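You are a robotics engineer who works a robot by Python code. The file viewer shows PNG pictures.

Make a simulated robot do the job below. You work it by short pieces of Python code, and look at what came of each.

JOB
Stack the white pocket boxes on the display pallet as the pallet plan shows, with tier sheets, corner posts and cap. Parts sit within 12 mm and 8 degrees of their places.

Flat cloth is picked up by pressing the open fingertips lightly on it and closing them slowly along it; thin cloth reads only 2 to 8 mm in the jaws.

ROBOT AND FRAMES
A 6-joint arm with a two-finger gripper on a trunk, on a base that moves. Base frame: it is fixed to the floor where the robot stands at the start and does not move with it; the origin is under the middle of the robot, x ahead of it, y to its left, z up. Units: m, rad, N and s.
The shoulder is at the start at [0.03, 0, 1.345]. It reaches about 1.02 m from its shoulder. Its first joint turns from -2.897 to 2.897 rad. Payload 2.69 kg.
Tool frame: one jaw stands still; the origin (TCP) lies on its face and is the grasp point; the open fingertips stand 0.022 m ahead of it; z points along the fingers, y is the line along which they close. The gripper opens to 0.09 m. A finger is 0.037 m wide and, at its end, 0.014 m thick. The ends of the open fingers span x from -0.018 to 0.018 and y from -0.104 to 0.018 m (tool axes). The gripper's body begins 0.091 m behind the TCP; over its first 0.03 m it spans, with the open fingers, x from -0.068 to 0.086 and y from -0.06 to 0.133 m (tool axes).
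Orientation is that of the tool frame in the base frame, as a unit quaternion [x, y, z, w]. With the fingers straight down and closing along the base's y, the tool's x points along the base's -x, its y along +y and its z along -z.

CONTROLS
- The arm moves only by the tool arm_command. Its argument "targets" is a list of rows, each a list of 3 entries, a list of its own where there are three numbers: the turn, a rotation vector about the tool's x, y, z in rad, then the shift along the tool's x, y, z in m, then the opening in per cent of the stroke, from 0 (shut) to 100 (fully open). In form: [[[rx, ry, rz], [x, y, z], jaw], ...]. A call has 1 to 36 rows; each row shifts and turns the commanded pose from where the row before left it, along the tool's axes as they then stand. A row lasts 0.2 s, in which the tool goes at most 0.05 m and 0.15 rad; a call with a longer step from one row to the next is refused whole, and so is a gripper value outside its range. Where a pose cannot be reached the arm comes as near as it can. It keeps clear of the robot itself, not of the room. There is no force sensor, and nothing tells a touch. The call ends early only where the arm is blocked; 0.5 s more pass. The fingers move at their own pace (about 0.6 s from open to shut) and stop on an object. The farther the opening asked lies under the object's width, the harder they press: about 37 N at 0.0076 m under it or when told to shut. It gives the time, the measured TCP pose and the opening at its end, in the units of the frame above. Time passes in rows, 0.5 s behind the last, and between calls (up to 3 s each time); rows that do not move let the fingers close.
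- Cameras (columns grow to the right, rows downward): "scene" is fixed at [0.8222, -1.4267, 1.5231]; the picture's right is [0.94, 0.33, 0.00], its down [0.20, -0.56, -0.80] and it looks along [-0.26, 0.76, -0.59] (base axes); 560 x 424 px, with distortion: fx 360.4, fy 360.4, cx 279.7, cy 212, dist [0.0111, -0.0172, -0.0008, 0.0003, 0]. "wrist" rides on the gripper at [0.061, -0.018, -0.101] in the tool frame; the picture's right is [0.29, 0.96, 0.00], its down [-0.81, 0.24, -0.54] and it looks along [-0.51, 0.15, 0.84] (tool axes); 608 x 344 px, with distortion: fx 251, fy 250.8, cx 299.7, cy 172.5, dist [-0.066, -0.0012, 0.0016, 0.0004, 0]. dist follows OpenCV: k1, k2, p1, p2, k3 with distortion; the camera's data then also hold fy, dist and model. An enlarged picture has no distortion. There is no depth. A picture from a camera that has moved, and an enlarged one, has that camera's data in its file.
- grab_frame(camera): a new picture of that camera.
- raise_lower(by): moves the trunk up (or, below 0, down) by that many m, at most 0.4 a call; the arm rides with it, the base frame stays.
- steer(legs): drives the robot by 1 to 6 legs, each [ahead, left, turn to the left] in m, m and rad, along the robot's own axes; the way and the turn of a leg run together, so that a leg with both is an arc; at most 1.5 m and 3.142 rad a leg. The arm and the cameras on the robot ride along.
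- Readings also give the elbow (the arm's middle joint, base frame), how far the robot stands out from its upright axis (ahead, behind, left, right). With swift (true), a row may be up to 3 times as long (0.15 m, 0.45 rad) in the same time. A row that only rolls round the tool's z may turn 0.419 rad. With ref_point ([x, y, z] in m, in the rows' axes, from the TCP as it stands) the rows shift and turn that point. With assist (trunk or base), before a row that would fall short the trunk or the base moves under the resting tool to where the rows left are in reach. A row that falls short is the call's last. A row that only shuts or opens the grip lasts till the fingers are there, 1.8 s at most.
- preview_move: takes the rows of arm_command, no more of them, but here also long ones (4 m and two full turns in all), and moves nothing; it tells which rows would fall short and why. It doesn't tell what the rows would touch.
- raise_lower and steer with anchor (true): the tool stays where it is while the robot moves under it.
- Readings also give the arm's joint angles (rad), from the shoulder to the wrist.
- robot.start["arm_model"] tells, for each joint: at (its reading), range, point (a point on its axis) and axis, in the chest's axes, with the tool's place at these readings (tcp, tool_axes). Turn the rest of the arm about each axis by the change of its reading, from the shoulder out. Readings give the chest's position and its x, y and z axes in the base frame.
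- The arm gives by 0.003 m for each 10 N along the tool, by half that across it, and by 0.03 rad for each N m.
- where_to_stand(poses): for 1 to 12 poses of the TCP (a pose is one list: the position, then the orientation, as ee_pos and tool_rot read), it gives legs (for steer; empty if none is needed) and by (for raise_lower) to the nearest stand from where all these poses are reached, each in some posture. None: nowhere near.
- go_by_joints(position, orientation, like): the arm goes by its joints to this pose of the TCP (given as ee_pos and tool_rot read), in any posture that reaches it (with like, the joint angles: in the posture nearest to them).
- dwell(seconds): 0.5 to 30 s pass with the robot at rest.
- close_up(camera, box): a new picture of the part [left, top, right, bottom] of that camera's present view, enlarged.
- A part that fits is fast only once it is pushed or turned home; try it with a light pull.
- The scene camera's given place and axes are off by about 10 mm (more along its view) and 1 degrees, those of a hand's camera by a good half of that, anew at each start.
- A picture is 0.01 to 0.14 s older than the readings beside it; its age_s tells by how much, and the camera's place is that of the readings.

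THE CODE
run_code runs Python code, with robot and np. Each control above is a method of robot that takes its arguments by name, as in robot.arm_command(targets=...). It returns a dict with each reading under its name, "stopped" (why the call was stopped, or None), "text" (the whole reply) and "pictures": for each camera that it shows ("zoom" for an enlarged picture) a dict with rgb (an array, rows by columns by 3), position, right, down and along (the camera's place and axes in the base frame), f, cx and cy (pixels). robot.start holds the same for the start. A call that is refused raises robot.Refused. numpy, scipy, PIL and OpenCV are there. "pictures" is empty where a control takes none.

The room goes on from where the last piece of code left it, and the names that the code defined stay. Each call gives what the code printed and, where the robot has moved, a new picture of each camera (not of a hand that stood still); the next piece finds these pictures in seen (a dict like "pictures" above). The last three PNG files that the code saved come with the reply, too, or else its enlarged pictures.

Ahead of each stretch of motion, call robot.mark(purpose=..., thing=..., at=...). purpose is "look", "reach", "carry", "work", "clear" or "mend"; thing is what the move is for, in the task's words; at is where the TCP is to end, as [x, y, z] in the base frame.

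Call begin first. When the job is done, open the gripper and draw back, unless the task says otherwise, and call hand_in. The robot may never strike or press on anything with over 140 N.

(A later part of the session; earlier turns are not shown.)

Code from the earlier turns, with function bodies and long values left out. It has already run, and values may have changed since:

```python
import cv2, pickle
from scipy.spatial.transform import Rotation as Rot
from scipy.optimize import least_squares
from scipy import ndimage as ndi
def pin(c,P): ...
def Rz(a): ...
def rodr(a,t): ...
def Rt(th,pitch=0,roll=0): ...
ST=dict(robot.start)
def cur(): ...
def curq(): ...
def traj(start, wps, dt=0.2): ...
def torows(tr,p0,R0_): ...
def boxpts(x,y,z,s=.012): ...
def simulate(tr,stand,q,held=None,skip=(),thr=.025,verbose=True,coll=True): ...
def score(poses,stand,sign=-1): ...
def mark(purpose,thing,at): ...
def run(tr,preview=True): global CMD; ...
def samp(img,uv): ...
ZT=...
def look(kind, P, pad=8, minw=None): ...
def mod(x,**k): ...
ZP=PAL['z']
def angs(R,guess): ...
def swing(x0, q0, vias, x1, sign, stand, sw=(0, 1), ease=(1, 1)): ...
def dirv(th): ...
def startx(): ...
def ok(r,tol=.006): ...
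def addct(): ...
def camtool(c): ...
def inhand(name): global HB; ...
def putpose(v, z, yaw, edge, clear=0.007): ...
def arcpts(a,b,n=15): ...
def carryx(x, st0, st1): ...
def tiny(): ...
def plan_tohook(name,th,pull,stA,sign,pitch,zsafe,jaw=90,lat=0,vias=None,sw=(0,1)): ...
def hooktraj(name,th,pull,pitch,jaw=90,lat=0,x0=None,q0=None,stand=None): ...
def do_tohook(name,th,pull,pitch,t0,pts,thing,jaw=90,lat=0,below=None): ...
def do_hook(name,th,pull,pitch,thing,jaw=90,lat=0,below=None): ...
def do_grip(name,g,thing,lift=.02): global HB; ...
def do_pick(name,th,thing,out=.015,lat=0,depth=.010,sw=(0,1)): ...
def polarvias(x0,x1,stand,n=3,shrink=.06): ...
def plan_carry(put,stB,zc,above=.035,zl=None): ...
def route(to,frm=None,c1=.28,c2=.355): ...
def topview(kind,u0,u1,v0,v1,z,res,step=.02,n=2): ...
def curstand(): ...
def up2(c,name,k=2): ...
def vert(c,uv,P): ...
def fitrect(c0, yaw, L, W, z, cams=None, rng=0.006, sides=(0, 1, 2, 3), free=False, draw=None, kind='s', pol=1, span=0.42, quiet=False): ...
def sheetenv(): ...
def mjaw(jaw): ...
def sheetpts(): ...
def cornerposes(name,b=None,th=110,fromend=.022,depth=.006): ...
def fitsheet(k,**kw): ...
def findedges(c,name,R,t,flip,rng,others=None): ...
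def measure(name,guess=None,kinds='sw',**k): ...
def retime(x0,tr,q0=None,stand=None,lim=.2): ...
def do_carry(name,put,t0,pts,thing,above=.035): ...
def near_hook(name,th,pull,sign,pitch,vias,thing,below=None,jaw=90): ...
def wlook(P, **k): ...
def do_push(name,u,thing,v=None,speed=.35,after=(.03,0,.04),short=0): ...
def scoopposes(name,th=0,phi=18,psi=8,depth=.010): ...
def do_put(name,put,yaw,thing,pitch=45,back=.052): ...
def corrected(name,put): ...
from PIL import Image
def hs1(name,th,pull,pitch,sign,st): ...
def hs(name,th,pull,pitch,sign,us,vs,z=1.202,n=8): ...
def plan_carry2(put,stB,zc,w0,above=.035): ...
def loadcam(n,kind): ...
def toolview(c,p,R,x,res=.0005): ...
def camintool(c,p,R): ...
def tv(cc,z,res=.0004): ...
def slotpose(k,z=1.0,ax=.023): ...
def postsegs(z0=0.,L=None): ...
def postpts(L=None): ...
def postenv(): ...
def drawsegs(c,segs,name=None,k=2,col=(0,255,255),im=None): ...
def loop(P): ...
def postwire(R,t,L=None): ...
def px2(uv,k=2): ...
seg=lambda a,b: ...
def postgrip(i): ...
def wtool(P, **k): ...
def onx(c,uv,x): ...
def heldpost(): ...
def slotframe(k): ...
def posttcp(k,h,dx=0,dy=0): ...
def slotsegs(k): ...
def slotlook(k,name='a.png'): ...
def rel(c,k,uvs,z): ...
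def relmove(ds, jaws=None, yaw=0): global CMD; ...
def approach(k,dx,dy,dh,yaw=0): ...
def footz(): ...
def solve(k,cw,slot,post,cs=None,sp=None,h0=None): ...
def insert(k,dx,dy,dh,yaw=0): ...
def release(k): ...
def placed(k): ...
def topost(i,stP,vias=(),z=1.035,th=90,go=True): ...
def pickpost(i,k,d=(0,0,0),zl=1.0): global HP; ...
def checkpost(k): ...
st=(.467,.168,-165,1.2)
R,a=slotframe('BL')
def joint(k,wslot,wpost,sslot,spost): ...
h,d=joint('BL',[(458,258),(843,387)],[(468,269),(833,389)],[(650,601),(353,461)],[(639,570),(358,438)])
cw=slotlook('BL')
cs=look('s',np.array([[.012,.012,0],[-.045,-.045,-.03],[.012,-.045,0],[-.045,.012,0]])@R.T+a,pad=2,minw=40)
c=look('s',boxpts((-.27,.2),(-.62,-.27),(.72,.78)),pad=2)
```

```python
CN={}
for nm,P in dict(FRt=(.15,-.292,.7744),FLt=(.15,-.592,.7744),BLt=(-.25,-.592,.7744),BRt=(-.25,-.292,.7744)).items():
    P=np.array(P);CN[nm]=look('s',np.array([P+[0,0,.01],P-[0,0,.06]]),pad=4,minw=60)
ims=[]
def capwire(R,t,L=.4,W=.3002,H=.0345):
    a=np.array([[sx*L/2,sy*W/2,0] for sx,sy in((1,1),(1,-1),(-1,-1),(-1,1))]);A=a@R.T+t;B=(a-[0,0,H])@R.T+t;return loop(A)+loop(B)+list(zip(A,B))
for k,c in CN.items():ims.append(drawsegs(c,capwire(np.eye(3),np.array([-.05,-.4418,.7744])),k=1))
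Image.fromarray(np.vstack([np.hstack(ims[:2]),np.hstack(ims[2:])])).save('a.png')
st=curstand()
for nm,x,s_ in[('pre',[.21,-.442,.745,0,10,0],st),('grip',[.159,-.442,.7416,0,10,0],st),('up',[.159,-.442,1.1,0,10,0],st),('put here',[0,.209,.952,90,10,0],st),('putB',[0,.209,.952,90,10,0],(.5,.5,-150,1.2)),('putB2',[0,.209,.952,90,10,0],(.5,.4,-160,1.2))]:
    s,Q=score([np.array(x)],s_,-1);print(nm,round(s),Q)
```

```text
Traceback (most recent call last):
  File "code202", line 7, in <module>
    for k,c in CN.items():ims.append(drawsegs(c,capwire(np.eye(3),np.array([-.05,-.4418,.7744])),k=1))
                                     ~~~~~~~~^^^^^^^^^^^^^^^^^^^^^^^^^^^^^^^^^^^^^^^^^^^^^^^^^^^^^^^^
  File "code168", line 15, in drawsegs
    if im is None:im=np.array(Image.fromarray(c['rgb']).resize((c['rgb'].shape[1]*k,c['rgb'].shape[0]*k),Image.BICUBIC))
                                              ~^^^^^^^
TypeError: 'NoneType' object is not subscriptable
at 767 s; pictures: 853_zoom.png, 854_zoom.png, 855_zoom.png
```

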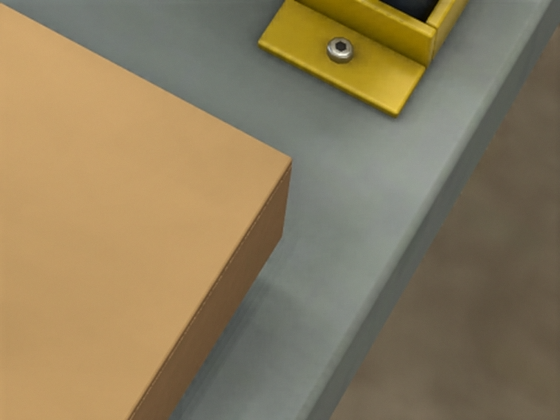

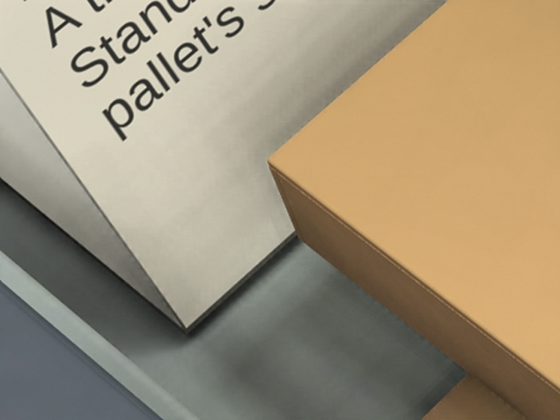

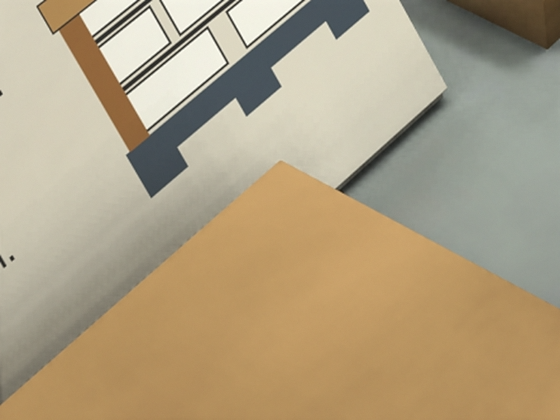

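```python
CD=np.array([.4,.3002,.0345])
def capedges(D):
    L,W,H=D;E=[];S_=((1,1),(1,-1),(-1,-1),(-1,1));N=((1,0,0),(0,-1,0),(-1,0,0),(0,1,0))
    c=[np.array([sx*L/2,sy*W/2,0]) for sx,sy in S_];h=np.array([0,0,H])
    for i in range(4):
        E+=[(c[i],c[(i+1)%4],[N[i],(0,0,1)],'t'),(c[i]-h,c[(i+1)%4]-h,[N[i]],'b'),(c[i],c[i]-h,[N[i],N[i-1]],'v')]
    return E
def capcams(R,t,n=2):
    cs=[]
    for a in np.linspace(-1,1,n+1)[:-1]:
        for b in np.linspace(-1,1,n+1)[:-1]:
            P=np.array([[(a+i*2/n)*.205,(b+j*2/n)*.155,z] for i in(0,1) for j in(0,1) for z in(0,-.04)])@R.T+t;c=look('s',P,pad=2)
            if c is not None:cs.append(c)
    return cs
def fitcap(R0,t0,cams,sig=(.01,.01,.01,.03,.03,.03),free=False,rngs=(.006,.003,.0015),draw=None,quiet=False,sil=True):
    x=np.zeros(9);sg=np.r_[sig,[.004 if free else 1e-6]*3]
    pose=lambda x:(Rot.from_rotvec(x[3:6]).as_matrix()@R0,t0+x[:3],CD+x[6:])
    for rg in rngs:
        R,t,D=pose(x);obs=[]
        for ei,(a,b,ns,ty) in enumerate(capedges(D)):
            for f in(np.linspace(.03,.97,24) if ty!='v' else(.3,.5,.7)):
                P=R@(a+f*(b-a))+t
                for ci,c in enumerate(cams):
                    vis=[(R@np.array(n))@(c['position']-P)>0.01 for n in ns]
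                    if not any(vis) or(sil and len(vis)==2 and all(vis)):continue
                    dep=(P-c['position'])@c['along']
                    if dep<.03:continue
                    uv=pin(c,np.array([P,P+R@(b-a)*1e-3]));tg=uv[1]-uv[0];tg/=np.linalg.norm(tg);nv=np.array([-tg[1],tg[0]]);k=c['f']/dep;ss=np.arange(-rg*k-4,rg*k+4.01,.5)
                    U=uv[0]+ss[None,:,None]*nv+np.array([-2,0,2])[:,None,None]*tg
                    if U.min()<2 or U[...,0].max()>c['rgb'].shape[1]-3 or U[...,1].max()>c['rgb'].shape[0]-3:continue
                    col=samp(c['rgb'],U).mean(0).astype(float);g=np.linalg.norm(ndi.gaussian_filter1d(col,2,axis=0,order=1),axis=1);g[:6]=0;g[-6:]=0;i=g.argmax()
                    if g[i]<2.0 or i<7 or i>len(g)-8:continue
                    o=ss[i]+.25*(g[i-1]-g[i+1])/(g[i-1]-2*g[i]+g[i+1]);obs.append((ei,f,ci,uv[0]+o*nv,nv,k));break
        def res_(x):
            R,t,D=pose(x);E=capedges(D);return np.r_[[(pin(cams[ci],(R@(E[ei][0]+f*(E[ei][1]-E[ei][0]))+t)[None])[0]-uv)@nv/k/.0003 for ei,f,ci,uv,nv,k in obs],x/sg]
        s=least_squares(res_,x,loss='cauchy',x_scale=sg,max_nfev=25);x=s.x
    R,t,D=pose(x);r=s.fun[:-9]*.3
    if not quiet:print('cap',t,'rot zyx',Rot.from_matrix(R).as_euler('ZYX',degrees=True).round(2),'size',D,'d',(x[:3]*1000).round(1),'inl',{'%d%s'%(e//3,'tbv'[e%3]):(int(sum(abs(q)<.6 for o,q in zip(obs,r) if o[0]==e)),sum(o[0]==e for o in obs)) for e in sorted({o[0] for o in obs})})
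    if draw:
        ims=[drawsegs(c,capwire(R,t,*D),k=1) for c in cams]
        for o,q in zip(obs,r):cv2.circle(ims[o[2]],tuple(o[3].round().astype(int)),2,(0,200,0) if abs(q)<.6 else(255,0,0),-1)
        ims=[np.pad(i,((0,420-i.shape[0]),(0,608-i.shape[1]),(0,0))) for i in ims];ims+=[ims[0]*0]*(len(ims)%2)
        Image.fromarray(np.vstack([np.hstack(ims[i:i+2]) for i in range(0,len(ims),2)])).save(draw)
    return R,t,D
Rc0,tc0=np.eye(3),np.array([-.05,-.4418,.7744]);cams=capcams(Rc0,tc0)
o=fitcap(Rc0,tc0,cams,sig=(.01,.01,1e-5,1e-5,1e-5,.03),free=True,draw='a.png')
o2=fitcap(Rc0,tc0,cams)
st=curstand()
for nm,x,s_ in[('pre',[.21,-.442,.745,0,10,0],st),('grip',[.159,-.442,.7416,0,10,0],st),('up',[.159,-.442,1.1,0,10,0],st),('put here',[0,.209,.952,90,10,0],st),('putB',[0,.209,.952,90,10,0],(.5,.5,-150,1.2)),('putB2',[0,.209,.952,90,10,0],(.5,.4,-160,1.2))]:
    s,Q=score([np.array(x)],s_,-1);print(nm,round(s),Q)
```

```text
cap [-0.05   -0.4414  0.7744] rot zyx [-0.01 -0.   -0.  ] size [0.4    0.2997 0.0349] d [-0.   0.4 -0. ] inl {'0b': (18, 18), '0v': (3, 3), '1b': (17, 17), '2t': (24, 24), '2v': (3, 3), '3t': (24, 24)}
cap [-0.0501 -0.441   0.7739] rot zyx [ 0.05  0.11 -0.13] size [0.4    0.3002 0.0345] d [-0.1  0.8 -0.5] inl {'0b': (18, 18), '0v': (3, 3), '1b': (17, 17), '2t': (24, 24), '2v': (3, 3), '3t': (24, 24)}
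pre 20 [[ -75.   98.   55.   95.  -81. -116.]]
grip 19 [[ -70.   99.   54.   90.  -79. -117.]]
up 36 [[ -70.   52.   91.   92.  -79. -127.]]
put here 26 [[  48.   65.   99. -124.  -89.  -76.]]
putB 36 [[ 25.  62. 108. -87. -79. -80.]]
putB2 34 [[ 27.  62. 108. -98. -81. -80.]]
at 767 s; pictures: a.png
```

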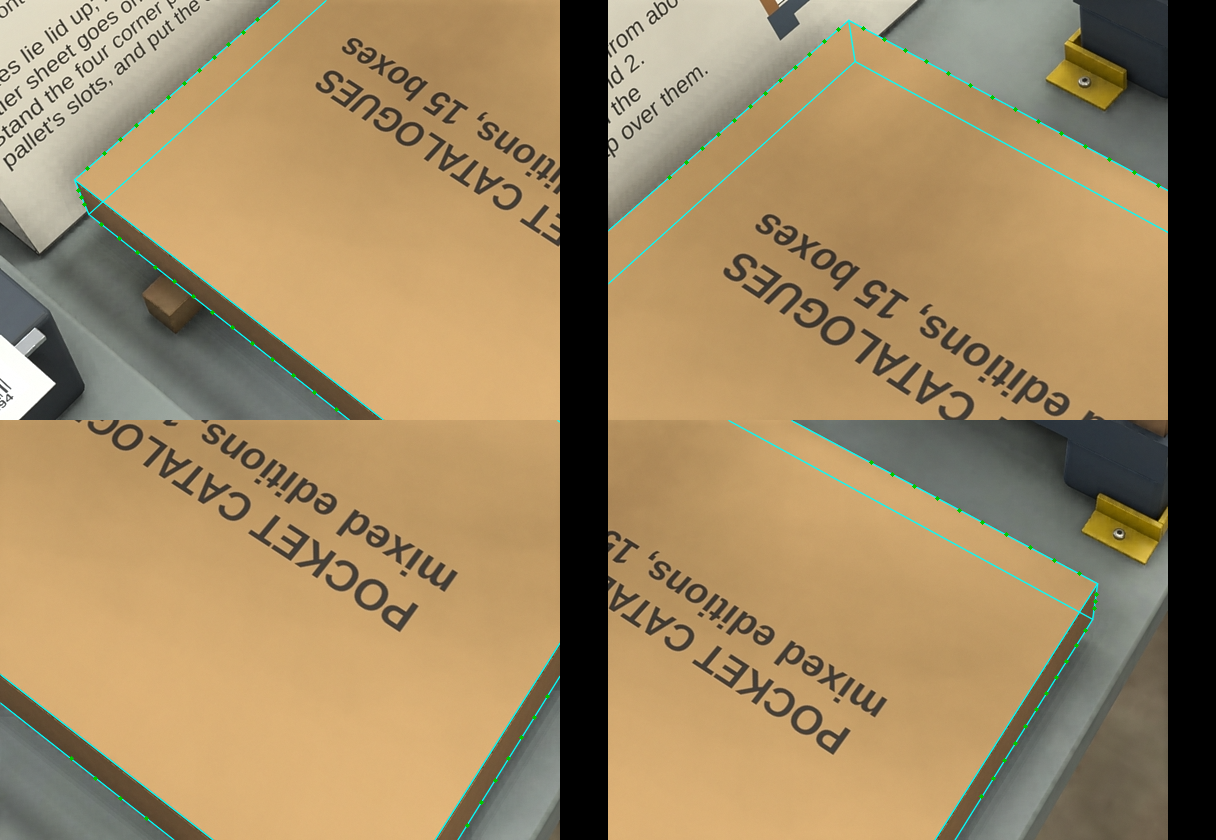

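```python
CD=np.array([.4,.2997,.0349]);CAP=[np.eye(3),np.array([-.05,-.4414,.7744])]
PHI=10;ZR=.009;rimp=np.array([.15,-.4414,.7395]);zt=Rt(0,PHI)[:,2];yt=Rt(0,PHI)[:,1]
gC=np.r_[rimp-ZR*zt,0,PHI,0,58];preC=gC.copy();preC[:3]+=-zt*.032+yt*.001;print(gC,preC)
x0=startx();x0[3]=-179.9
t0=swing(x0,curq(),[np.array([.0,-.30,1.06]),np.array([.17,-.41,.93]),np.array([.205,-.44,.80])],preC,-1,curstand());o=simulate(t0,curstand(),curq(),thr=.05);print(t0.round(2));qP=o[0][-1]
print(robot.preview_move(targets=torows(t0,*cur()))['text'][:300])
Rg=Rt(*gC[3:6]);HC=(Rg.T@CAP[0],Rg.T@(CAP[1]-gC[:3]))
def heldcap(): 
    P=boxpts((-.2,.2),(-.15,.15),(-.035,0),.02);P=P[(P[:,2]>-1e-4)|(np.abs(P[:,0])>.199)|(np.abs(P[:,1])>.149)];return P@HC[0].T+HC[1]
def captcp(z,u=0,v=0,yaw=90):
    R=Rz(np.radians(yaw))@HC[0].T;return np.r_[np.array([u,v,z])-R@HC[1],angs(R,(yaw,PHI,0)),0]
up=mod(gC,z=1.05,jaw=0);hv=captcp(.982+.035+.02);print(hv)
for rr in(0,.03,.06):
    vias=polarvias(up,hv,curstand(),3,rr);print(np.round(vias,2))
    w=[(mod(gC,z=.98,jaw=0),.7,.6)]+[(np.r_[v[0],v[1],1.14,v[2],PHI,0,0],.7,.6) for v in vias]+[(mod(hv,z=1.08),.7,.4),(hv,.5,.3)]
    tr=traj(mod(gC,jaw=0),w);simulate(tr,curstand(),qP,held=heldcap(),skip=['cap'],thr=.04)
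```

```text
[ 0.1589 -0.4414  0.7411  0.     10.      0.     58.    ] [ 0.1906 -0.4414  0.7456  0.     10.      0.     58.    ]
32 rows err 0.0000 q_end [ -73.   98.   56.   93.  -80. -117.] margins [91. 20. 31. 71. 35. 55.] min|j6| 0 maxstep 0.19
   near: fixed-table 7mm@31, fixed-cap 19mm@31, moving-cap 26mm@31, fixed-FR4 44mm@0, fixed-postBLA 45mm@0, moving-FR4 45mm@0, fixed-postBLB 46mm@0, moving-postBLB 49mm@0
[[  -0.14   -0.18    1.05   93.51   88.42  -89.57   23.23]
 [  -0.12   -0.2     1.05   90.93   84.48  -98.92   25.51]
 [  -0.1    -0.22    1.06   88.94   80.57 -107.69   27.65]
 [  -0.08   -0.24    1.06   86.51   76.82 -116.94   29.71]
 [  -0.06   -0.25    1.06   83.52   73.35 -126.81   31.73]
 [  -0.04   -0.27    1.06   80.01   70.27 -137.26   33.7 ]
 [  -0.02   -0.28    1.06   76.08   67.59 -148.16   35.61]
 [  -0.     -0.3     1.06   71.88   65.27 -159.3    37.45]
 [   0.01   -0.31    1.06   67.75   63.26 -170.38   39.22]
 [   0.03   -0.32    1.05   64.     61.64  178.82   40.93]
 [   0.05   -0.33    1.05   60.6    60.23  168.32   42.57]
 [   0.07   -0.35    1.04   57.63   58.83  158.19   44.17]
 [   0.08   -0.36    1.02   55.13   57.34  148.49   45.74]
 [   0.1    -0.37    1.01   53.02   55.74  139.14   47.3 ]
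 [   0.12   -0.38    1.     51.24   54.    130.11   48.84]
 [   0.13   -0.39    0.98   49.65   52.12  121.29   50.38]
 [   0.15   -0.39    0.97   48.02   50.11  112.51   51.9 ]
 [   0.16   -0.4     0.95   46.2    47.97  103.69   53.42]
 [   0.17   -0.41    0.94   44.11   45.67   94.81   54.92]
 [   0.17   -0.41    0.92   41.73   43.23   85.89   56.41]
 [   0.18   -0.42    0.91   39.23   40.74   77.02   57.86]
 [   0.18   -0.42    0.9    36.64   38.17   68.25   58.  ]
 [   0.19   -0.43    0.88   33.98   35.48   59.6    58.  ]
 [   0.19   -0.43    0.87   31.24   32.64   51.13   58.  ]
 [   0.2    -0.43    0.85   28.39   29.61   42.84   58.  ]
 [   0.2    -0.44    0.83   25.36   26.41   34.79   58.  ]
 [   0.2    -0.44    0.82   22.06   23.04   26.99   58.  ]
 [   0.2    -0.44    0.8    18.33   19.59   19.52   58.  ]
 [   0.2    -0.44    0.79   13.97   16.15   12.5    58.  ]
 [   0.2    -0.44    0.77    8.7    12.94    6.19   58.  ]
 [   0.19   -0.44    0.75    2.75   10.61    1.44   58.  ]
 [   0.19   -0.44    0.75    0.     10.      0.     58.  ]]
every row is in reach
[ 0.      0.2089  1.0037 90.     10.      0.      0.    ]
[[-0.1  -0.41 22.5 ]
 [-0.22 -0.26 45.  ]
 [-0.18 -0.03 67.5 ]]
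43 rows err 0.0000 q_end [  48.   58.  102. -124.  -91.  -74.] margins [94. 21. 38. 40. 21. 54.] min|j6| 47 maxstep 0.21
   near: block-FR5 6mm@33, fixed-FR5 9mm@42, held-board2 10mm@0, held-batten 11mm@0, fixed-DE5 12mm@42, fixed-table 14mm@0, block-DE5 22mm@34, held-postFRA 22mm@42, held-postFLA 22mm@42, held-postFLB 22mm@42, held-postBLB 22mm@42, held-postBRA 22mm@42, held-postBLA 22mm@42, held-postFRB 22mm@42, held-postBRB 22mm@42, held-DE5 24mm@42, held-board 24mm@9, held-DE4 24mm@42, held-EN5 25mm@42, held-FR4 25mm@42, block-postBRA 26mm@32, held-FR5 26mm@42, moving-FR5 27mm@42, moving-DE5 27mm@42, moving-table 28mm@0, held-table 30mm@0, block-EN5 31mm@29, block-FR4 35mm@22, block-postBLB 36mm@22, block-postBLA 36mm@22
[[-0.08 -0.39 22.5 ]
 [-0.19 -0.24 45.  ]
 [-0.16 -0.03 67.5 ]]
42 rows err 0.0000 q_end [  48.   58.  102. -124.  -91.  -74.] margins [94. 21. 35. 40. 21. 54.] min|j6| 50 maxstep 0.21
   near: block-FR5 7mm@32, fixed-FR5 9mm@41, held-board2 10mm@0, held-batten 10mm@0, fixed-DE5 12mm@41, fixed-table 14mm@0, block-DE5 16mm@32, held-postBLA 22mm@41, held-postBRB 22mm@41, held-postBRA 22mm@41, held-postFRB 22mm@41, held-postFLA 22mm@41, held-postBLB 22mm@41, held-postFRA 22mm@41, held-postFLB 22mm@41, held-DE5 24mm@41, held-DE4 24mm@41, held-EN5 25mm@41, held-FR4 25mm@41, held-FR5 26mm@41, moving-FR5 27mm@41, held-board 27mm@9, moving-DE5 27mm@41, moving-table 28mm@0, held-table 29mm@0, block-EN5 32mm@28, block-FR4 35mm@21, block-postBRA 37mm@31, block-postBLB 38mm@21
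[[-0.07 -0.38 22.5 ]
 [-0.17 -0.23 45.  ]
 [-0.14 -0.03 67.5 ]]
41 rows err 0.0000 q_end [  48.   58.  102. -124.  -91.  -74.] margins [94. 21. 30. 40. 21. 54.] min|j6| 53 maxstep 0.22
   near: block-FR5 7mm@31, block-DE5 9mm@31, fixed-FR5 9mm@40, held-board2 10mm@0, held-batten 10mm@0, fixed-DE5 12mm@40, fixed-table 13mm@0, held-postFLA 22mm@40, held-postBLA 22mm@40, held-postBLB 22mm@40, held-postFRA 22mm@40, held-postBRB 22mm@40, held-postBRA 22mm@40, held-postFLB 22mm@40, held-postFRB 22mm@40, held-DE5 24mm@40, held-DE4 24mm@40, held-EN5 25mm@40, held-FR4 25mm@40, held-FR5 26mm@40, moving-FR5 27mm@40, moving-DE5 27mm@40, moving-table 28mm@0, held-table 29mm@0, held-board 30mm@9, block-EN5 30mm@28, block-FR4 35mm@22
at 767 s; pictures: scene, wrist
```

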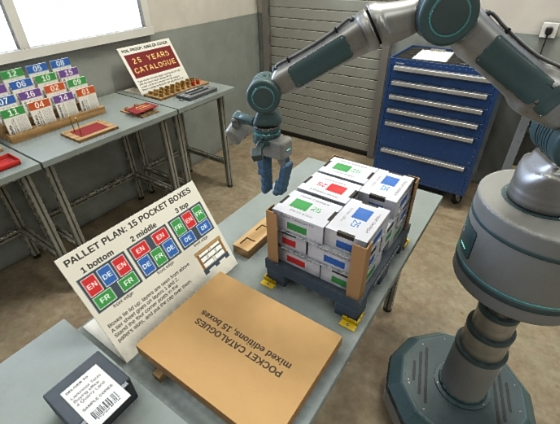

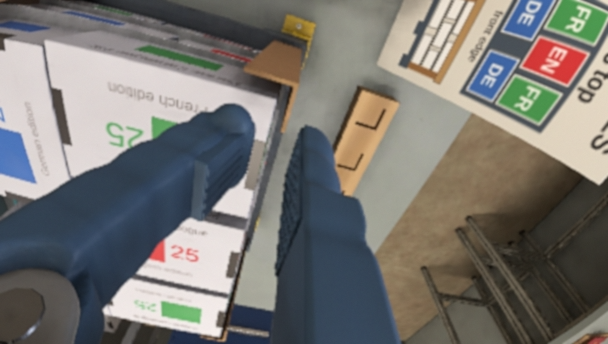

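```python
preC=gC.copy();preC[:3]+=-zt*.04+[0,0,.004]
t0=swing(x0,curq(),[np.array([.0,-.30,1.06]),np.array([.17,-.41,.93]),np.array([.212,-.44,.805])],preC,-1,curstand());o=simulate(t0,curstand(),curq(),thr=.03)
mark('reach','cap',gC);r=run(t0);ok(r,.01)
cw=wlook(np.array([[.15,-.52,.715],[.15,-.38,.715],[.15,-.52,.78],[.15,-.38,.78],[.2,-.44,.73]]),pad=4);drawsegs(cw,capwire(*CAP,*CD)+[(np.array([.191,-.6,ZT]),np.array([.191,-.36,ZT]))],'a.png')
p,Rr=cur();cs=look('s',np.array([p+[.04,0,.06],p+[-.06,0,-.03],p+[-.06,.03,.04]]),pad=4,minw=50);drawsegs(cs,[],'b.png')
```

```text
32 rows err 0.0000 q_end [ -74.   97.   57.   94.  -81. -116.] margins [90. 21. 31. 70. 34. 56.] min|j6| 0 maxstep 0.19
   near: fixed-table 14mm@31, fixed-cap 27mm@31
t 773.5 tcp [ 0.1982 -0.4431  0.7508] ang [0.14 9.74 0.13] w 0.0524 q [ -74.   97.   56.   94.  -81. -117.] stand [   0.472    0.164 -164.616    1.201]
  err mm [-0.  -1.7 -1.2] deg [-0.13  0.26  0.12]
at 774 s; pictures: scene, wrist, a.png, b.png
```

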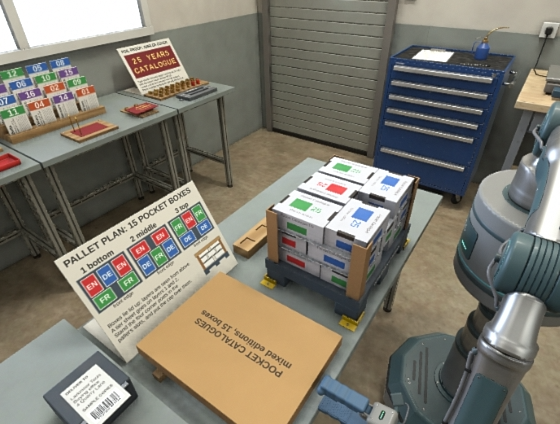

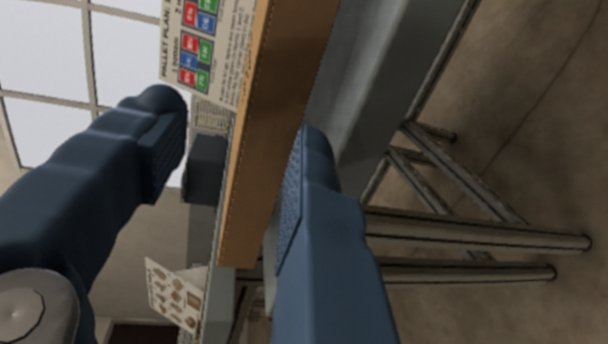

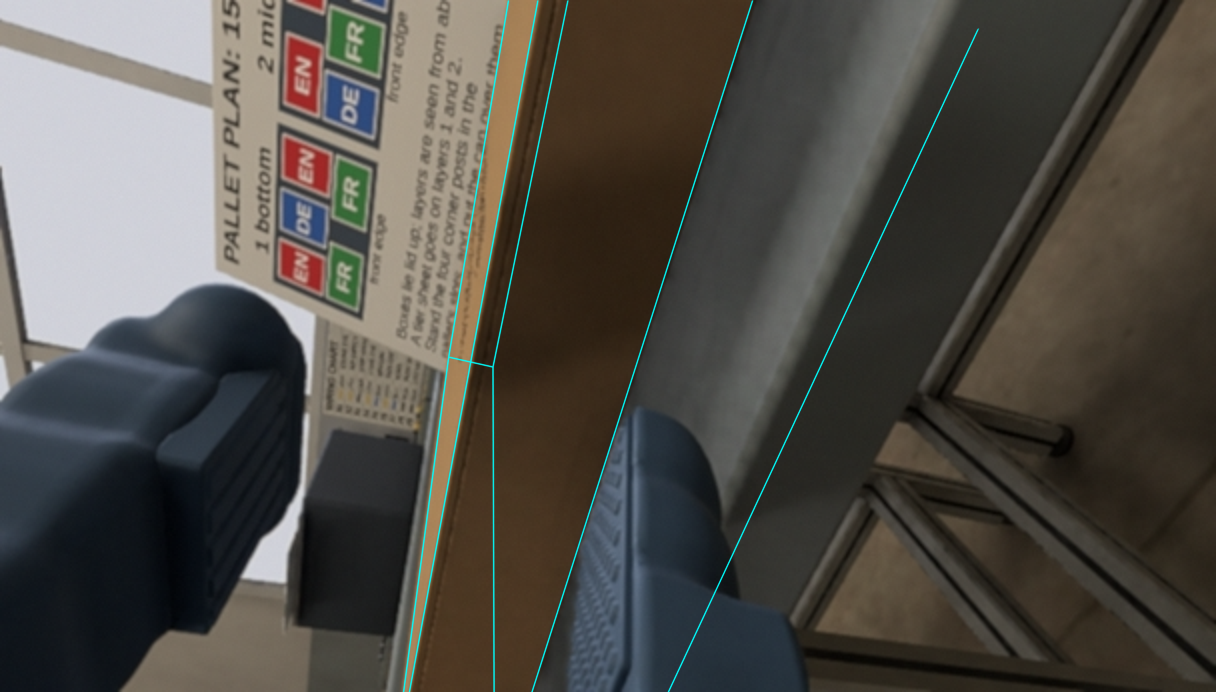

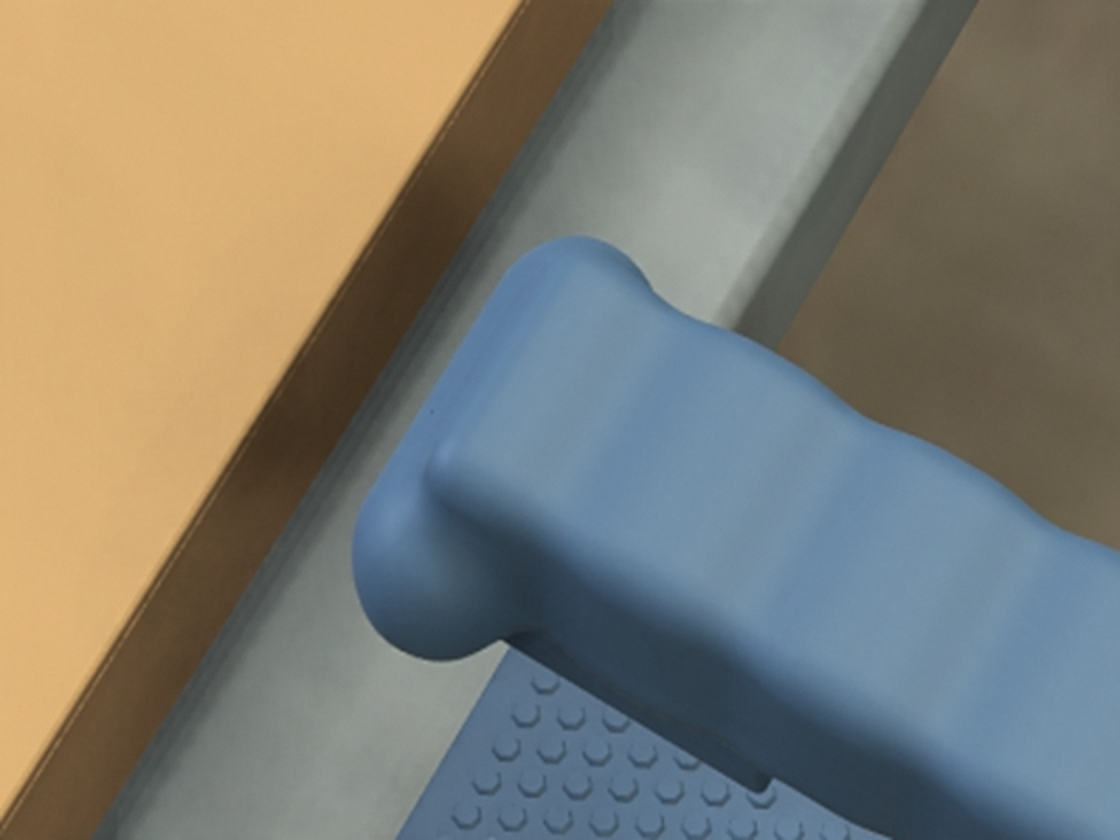

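```python
wc=[wlook(np.array([[.15,a,.73],[.15,b,.73],[.15,a,.785],[.15,b,.785]]),pad=4) for a,b in((-.44,-.37),(-.5,-.43),(-.6,-.5))]
Rw_,tw_,_=fitcap(*CAP,wc,sig=(.003,.003,.003,.003,.003,.003),rngs=(.002,.001),sil=False,draw='a.png')
p,Rr=cur();rim=Rw_@np.array([.2,0,-CD[2]])+tw_;print(rim,'in tool',Rr.T@(rim-p))
cst=camintool(cs,p,Rr)
for x in(-.012,-.0136,-.015):print(x,onx(cst,px2((440,565)),x).round(4))
print('radius mm',88/2/cst['f']*np.linalg.norm(cst['position'])*1000)
```

```text
cap [-0.0494 -0.4421  0.774 ] rot zyx [-0.09  0.   -0.07] size [0.4    0.2997 0.0349] d [ 0.6 -0.7 -0.4] inl {'0t': (16, 17), '0b': (17, 17), '1v': (3, 3)}
[ 0.1506 -0.4425  0.7391] in tool [0.0007 0.0034 0.0489]
-0.012 [-0.012  -0.0584  0.0075]
-0.0136 [-0.0136 -0.0615  0.0062]
-0.015 [-0.015  -0.0641  0.0052]
radius mm 10.32598525000004
at 774 s; pictures: a.png
```

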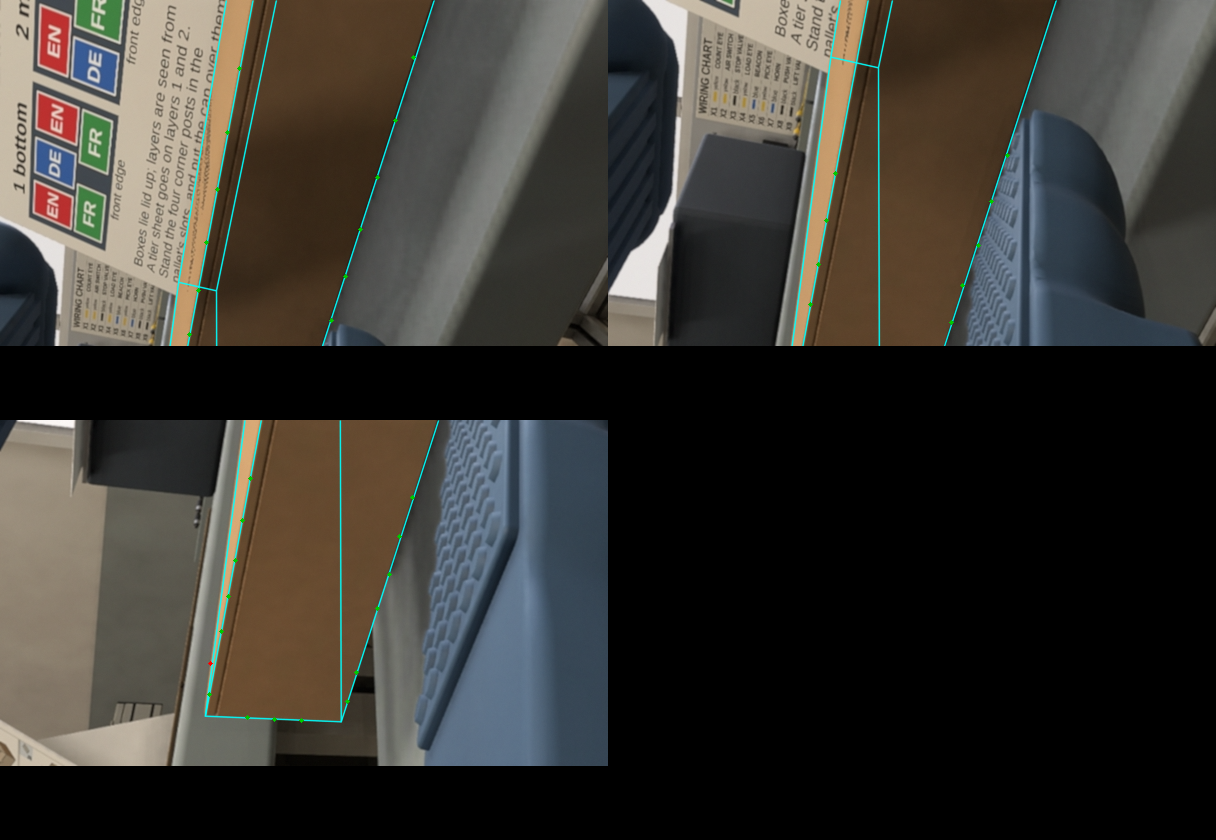

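```python
R=cur()[1];D=[R@np.array(d) for d in([0.0003,.002,.004],[0.0003,.0025,.008],[0,.0005,.009],[0,0,.008],[0,-.0004,.007],[0,-.0005,.0039])]
r=relmove(D,[57,55,53,52,52,52])
wc=[wlook(np.array([[.15,a,.73],[.15,b,.73],[.15,a,.785],[.15,b,.785]]),pad=4) for a,b in((-.44,-.37),(-.5,-.43),(-.6,-.5))]
Rw_,tw_,_=fitcap(*CAP,wc,sig=(.003,.003,.003,.003,.003,.003),rngs=(.003,.001),sil=False,draw='a.png')
p,Rr=cur();rim=Rw_@np.array([.2,0,-CD[2]])+tw_;print(rim,'in tool',Rr.T@(rim-p))
o=fitcap(*CAP,capcams(*CAP))
cs=look('s',np.array([p+[.04,0,.06],p+[-.04,0,-.03],p+[-.04,.03,.04]]),pad=4,minw=50);drawsegs(cs,[],'b.png')
```

```text
t 775.4 tcp [ 0.1605 -0.4415  0.7399] ang [0.31 9.67 0.09] w 0.0471 q [ -70.   99.   54.   90.  -79. -117.] stand [   0.472    0.164 -164.616    1.201]
cap [-0.0478 -0.441   0.7746] rot zyx [-0.78 -0.01  0.13] size [0.4    0.2997 0.0349] d [2.2 0.4 0.2] inl {'0t': (15, 17), '0b': (17, 18), '1v': (3, 3)}
[ 0.1522 -0.4437  0.7397] in tool [-0.0021 -0.0012  0.0082]
cap [-0.05   -0.4413  0.7744] rot zyx [-0.   -0.01 -0.02] size [0.4    0.2997 0.0349] d [-0.   0.1 -0. ] inl {'0b': (15, 15), '0v': (3, 3), '1b': (17, 17), '2t': (24, 24), '2v': (3, 3), '3t': (24, 24)}
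at 775 s; pictures: scene, wrist, a.png, b.png
```

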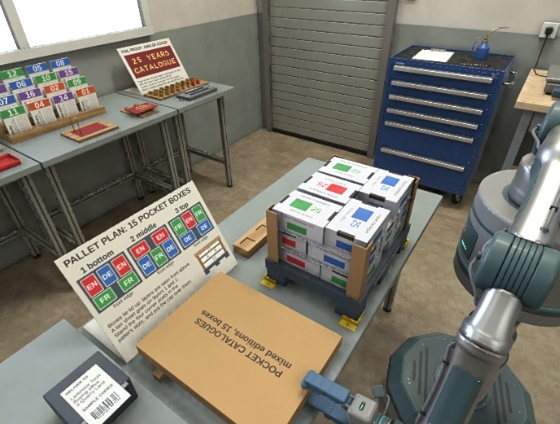

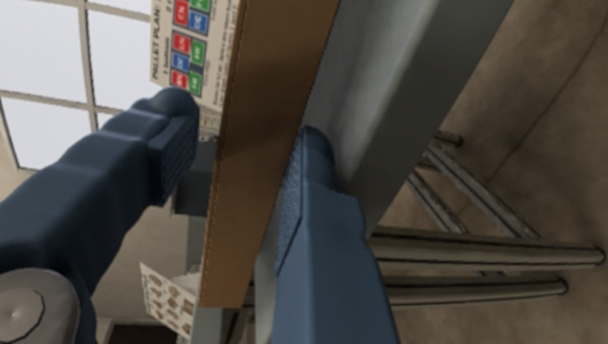

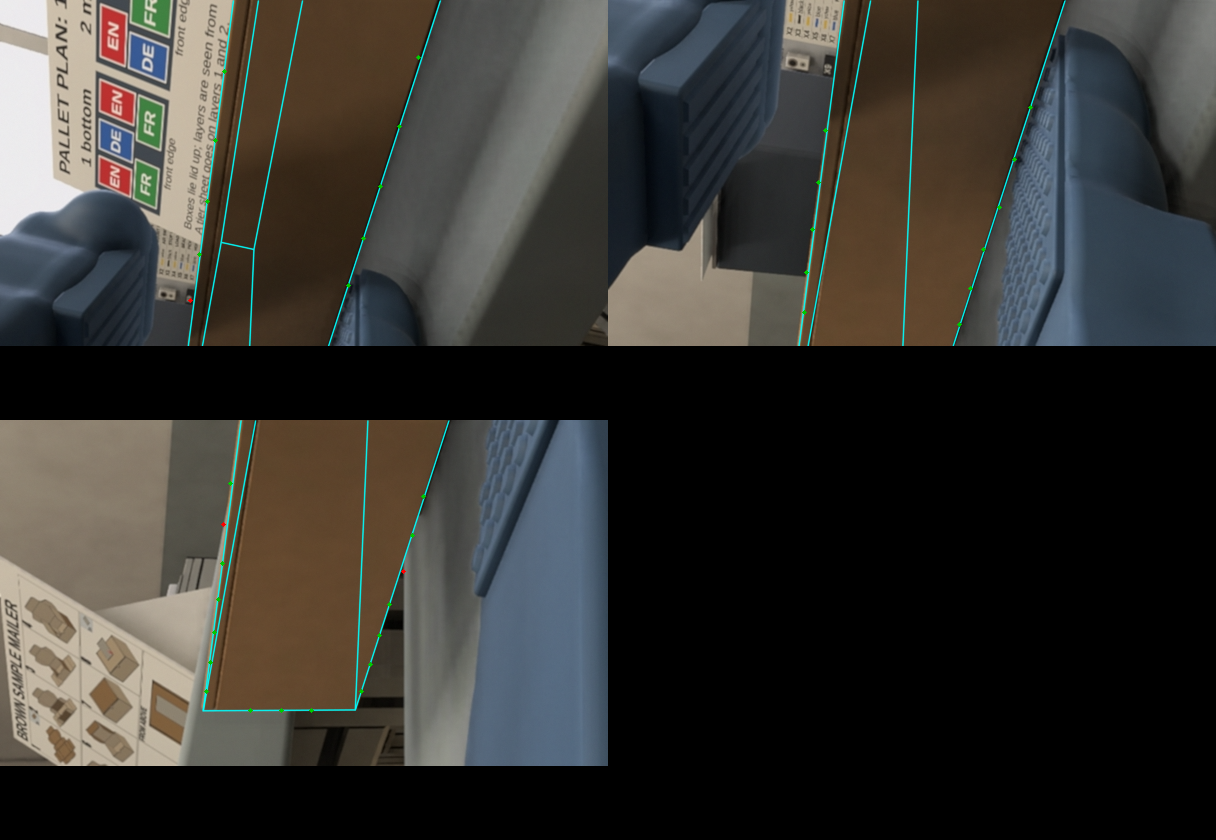

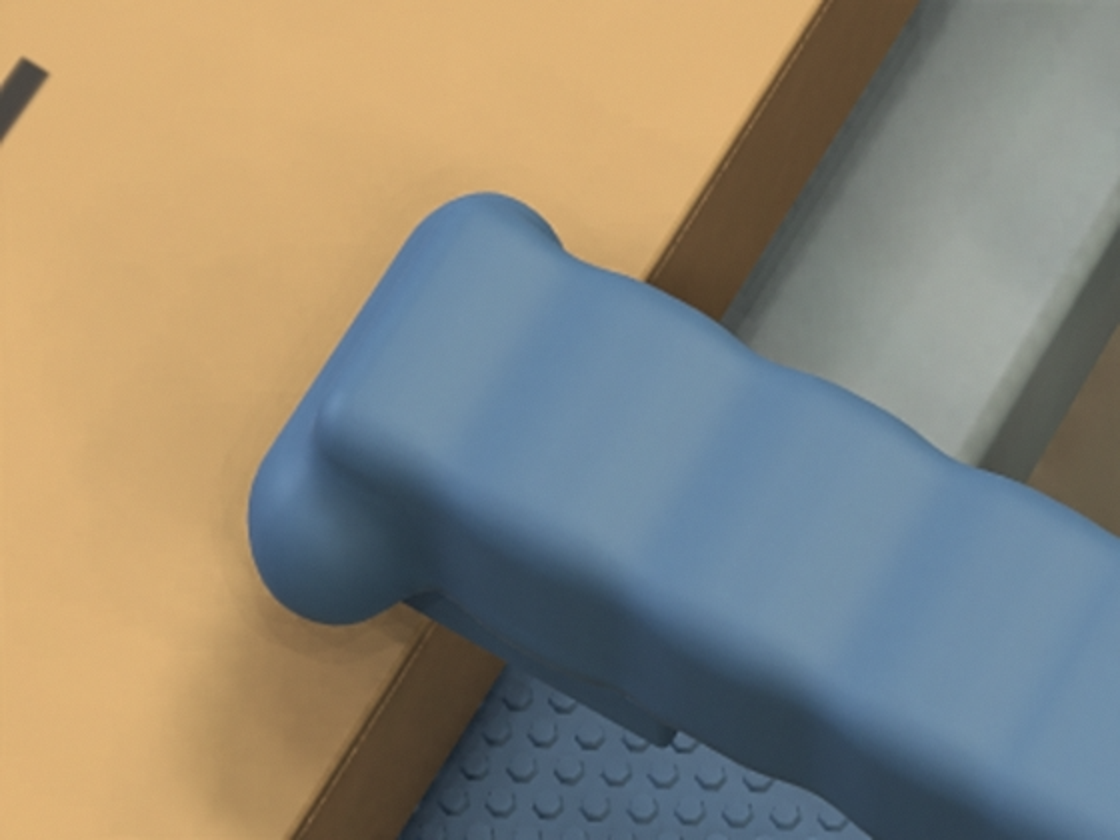

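```python
up=np.array([0,0,1.]);Z=np.zeros(3);mark('carry','cap',captcp(.985))
r=relmove([up*.0012,Z,Z,Z,Z,up*.003,up*.007,up*.01,up*.007,up*.003],[43,36,26,26,26,26,26,26,26,26])
def capnow(): p,R=cur();return R@HC[0],R@HC[1]+p
Rn,tn=CAP[0],CAP[1]+[0,0,.03]
Rn,tn,_=fitcap(Rn,tn,capcams(Rn,tn),sig=(.01,.01,.02,.03,.06,.03),rngs=(.015,.006,.0015),draw='a.png')
```

```text
t 778.0 tcp [ 0.1594 -0.4419  0.7713] ang [ 0.01  9.95 -0.03] w 0.0344 q [ -70.   94.   60.   90.  -79. -116.] stand [   0.472    0.164 -164.616    1.201]
cap [-0.0597 -0.4378  0.797 ] rot zyx [-1.41 -1.56  1.36] size [0.4    0.2997 0.0349] d [-9.7  3.6 -7.4] inl {'0b': (7, 13), '0v': (0, 1), '1b': (6, 17), '2t': (24, 24), '2v': (0, 1), '3t': (24, 24)}
at 778 s; pictures: scene, wrist, a.png
```

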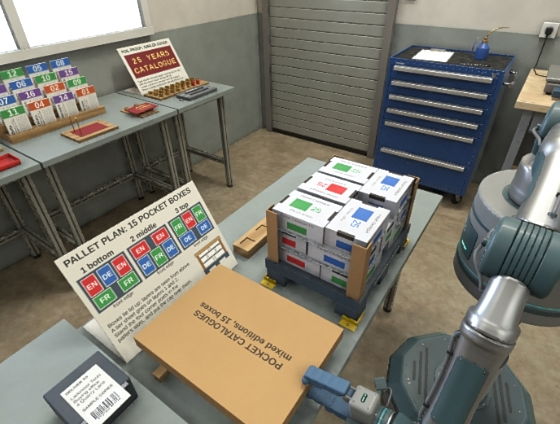

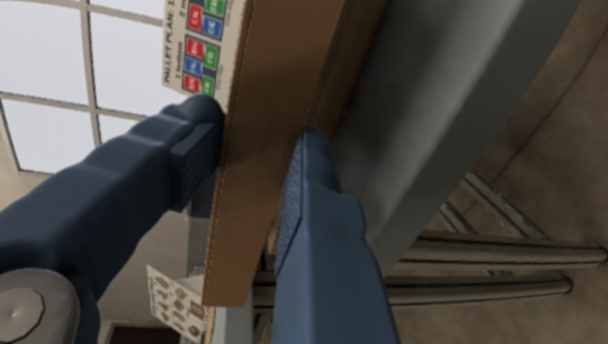

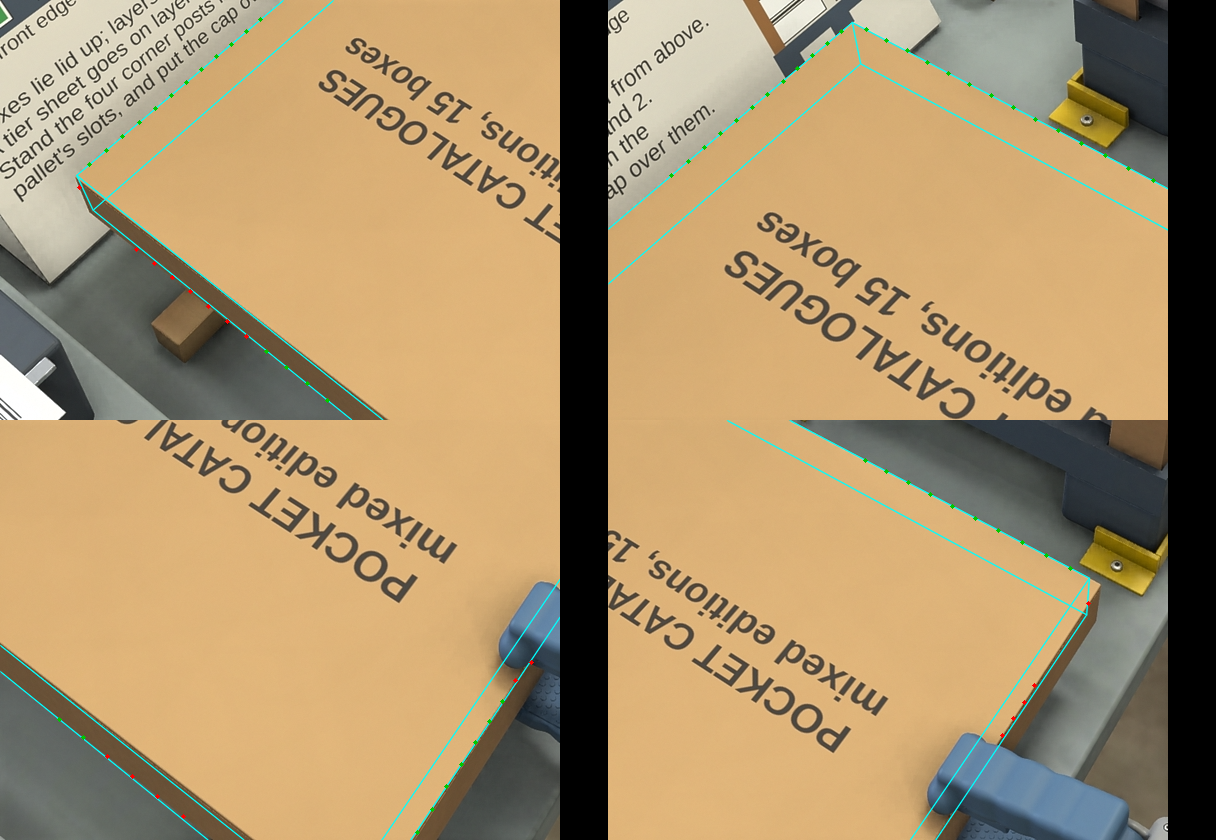

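```python
cams=capcams(CAP[0],CAP[1]+[0,0,.03])
def tilted(R,t,deg):
    piv=R@np.array([.2,0,-CD[2]])+t;Q=rodr(R[:,1],np.radians(-deg));return Q@R,Q@(t-piv)+piv
for dg in(0,.8):
    Rn,tn,_=fitcap(*tilted(CAP[0],CAP[1]+[0,0,.0305],dg),cams,sig=(.005,.005,.005,.01,.03,.01),rngs=(.003,.002,.001),draw='a.png')
p,Rr=cur();print('rim in tool',Rr.T@(Rn@np.array([.2,0,-CD[2]])+tn-p),ST['time'])
cw=wtool(np.array([[.03,-.05,.0],[-.03,.02,.02],[.03,.02,.02],[-.03,-.05,0]]),pad=4);up2(cw,'b.png')
```

```text
cap [-0.0501 -0.4398  0.8031] rot zyx [-0.31  0.01  0.03] size [0.4    0.2997 0.0349] d [-0.1  1.6 -1.8] inl {'0b': (15, 15), '0v': (3, 3), '1b': (19, 19), '2t': (24, 24), '2v': (3, 3), '3t': (24, 24)}
cap [-0.0501 -0.4398  0.8031] rot zyx [-0.31  0.01  0.03] size [0.4    0.2997 0.0349] d [0.4 1.6 1. ] inl {'0b': (15, 15), '0v': (3, 3), '1b': (19, 19), '2t': (24, 24), '2v': (3, 3), '3t': (24, 24)}
rim in tool [0.001  0.0014 0.0099] 778.0
at 778 s; pictures: a.png, b.png
```

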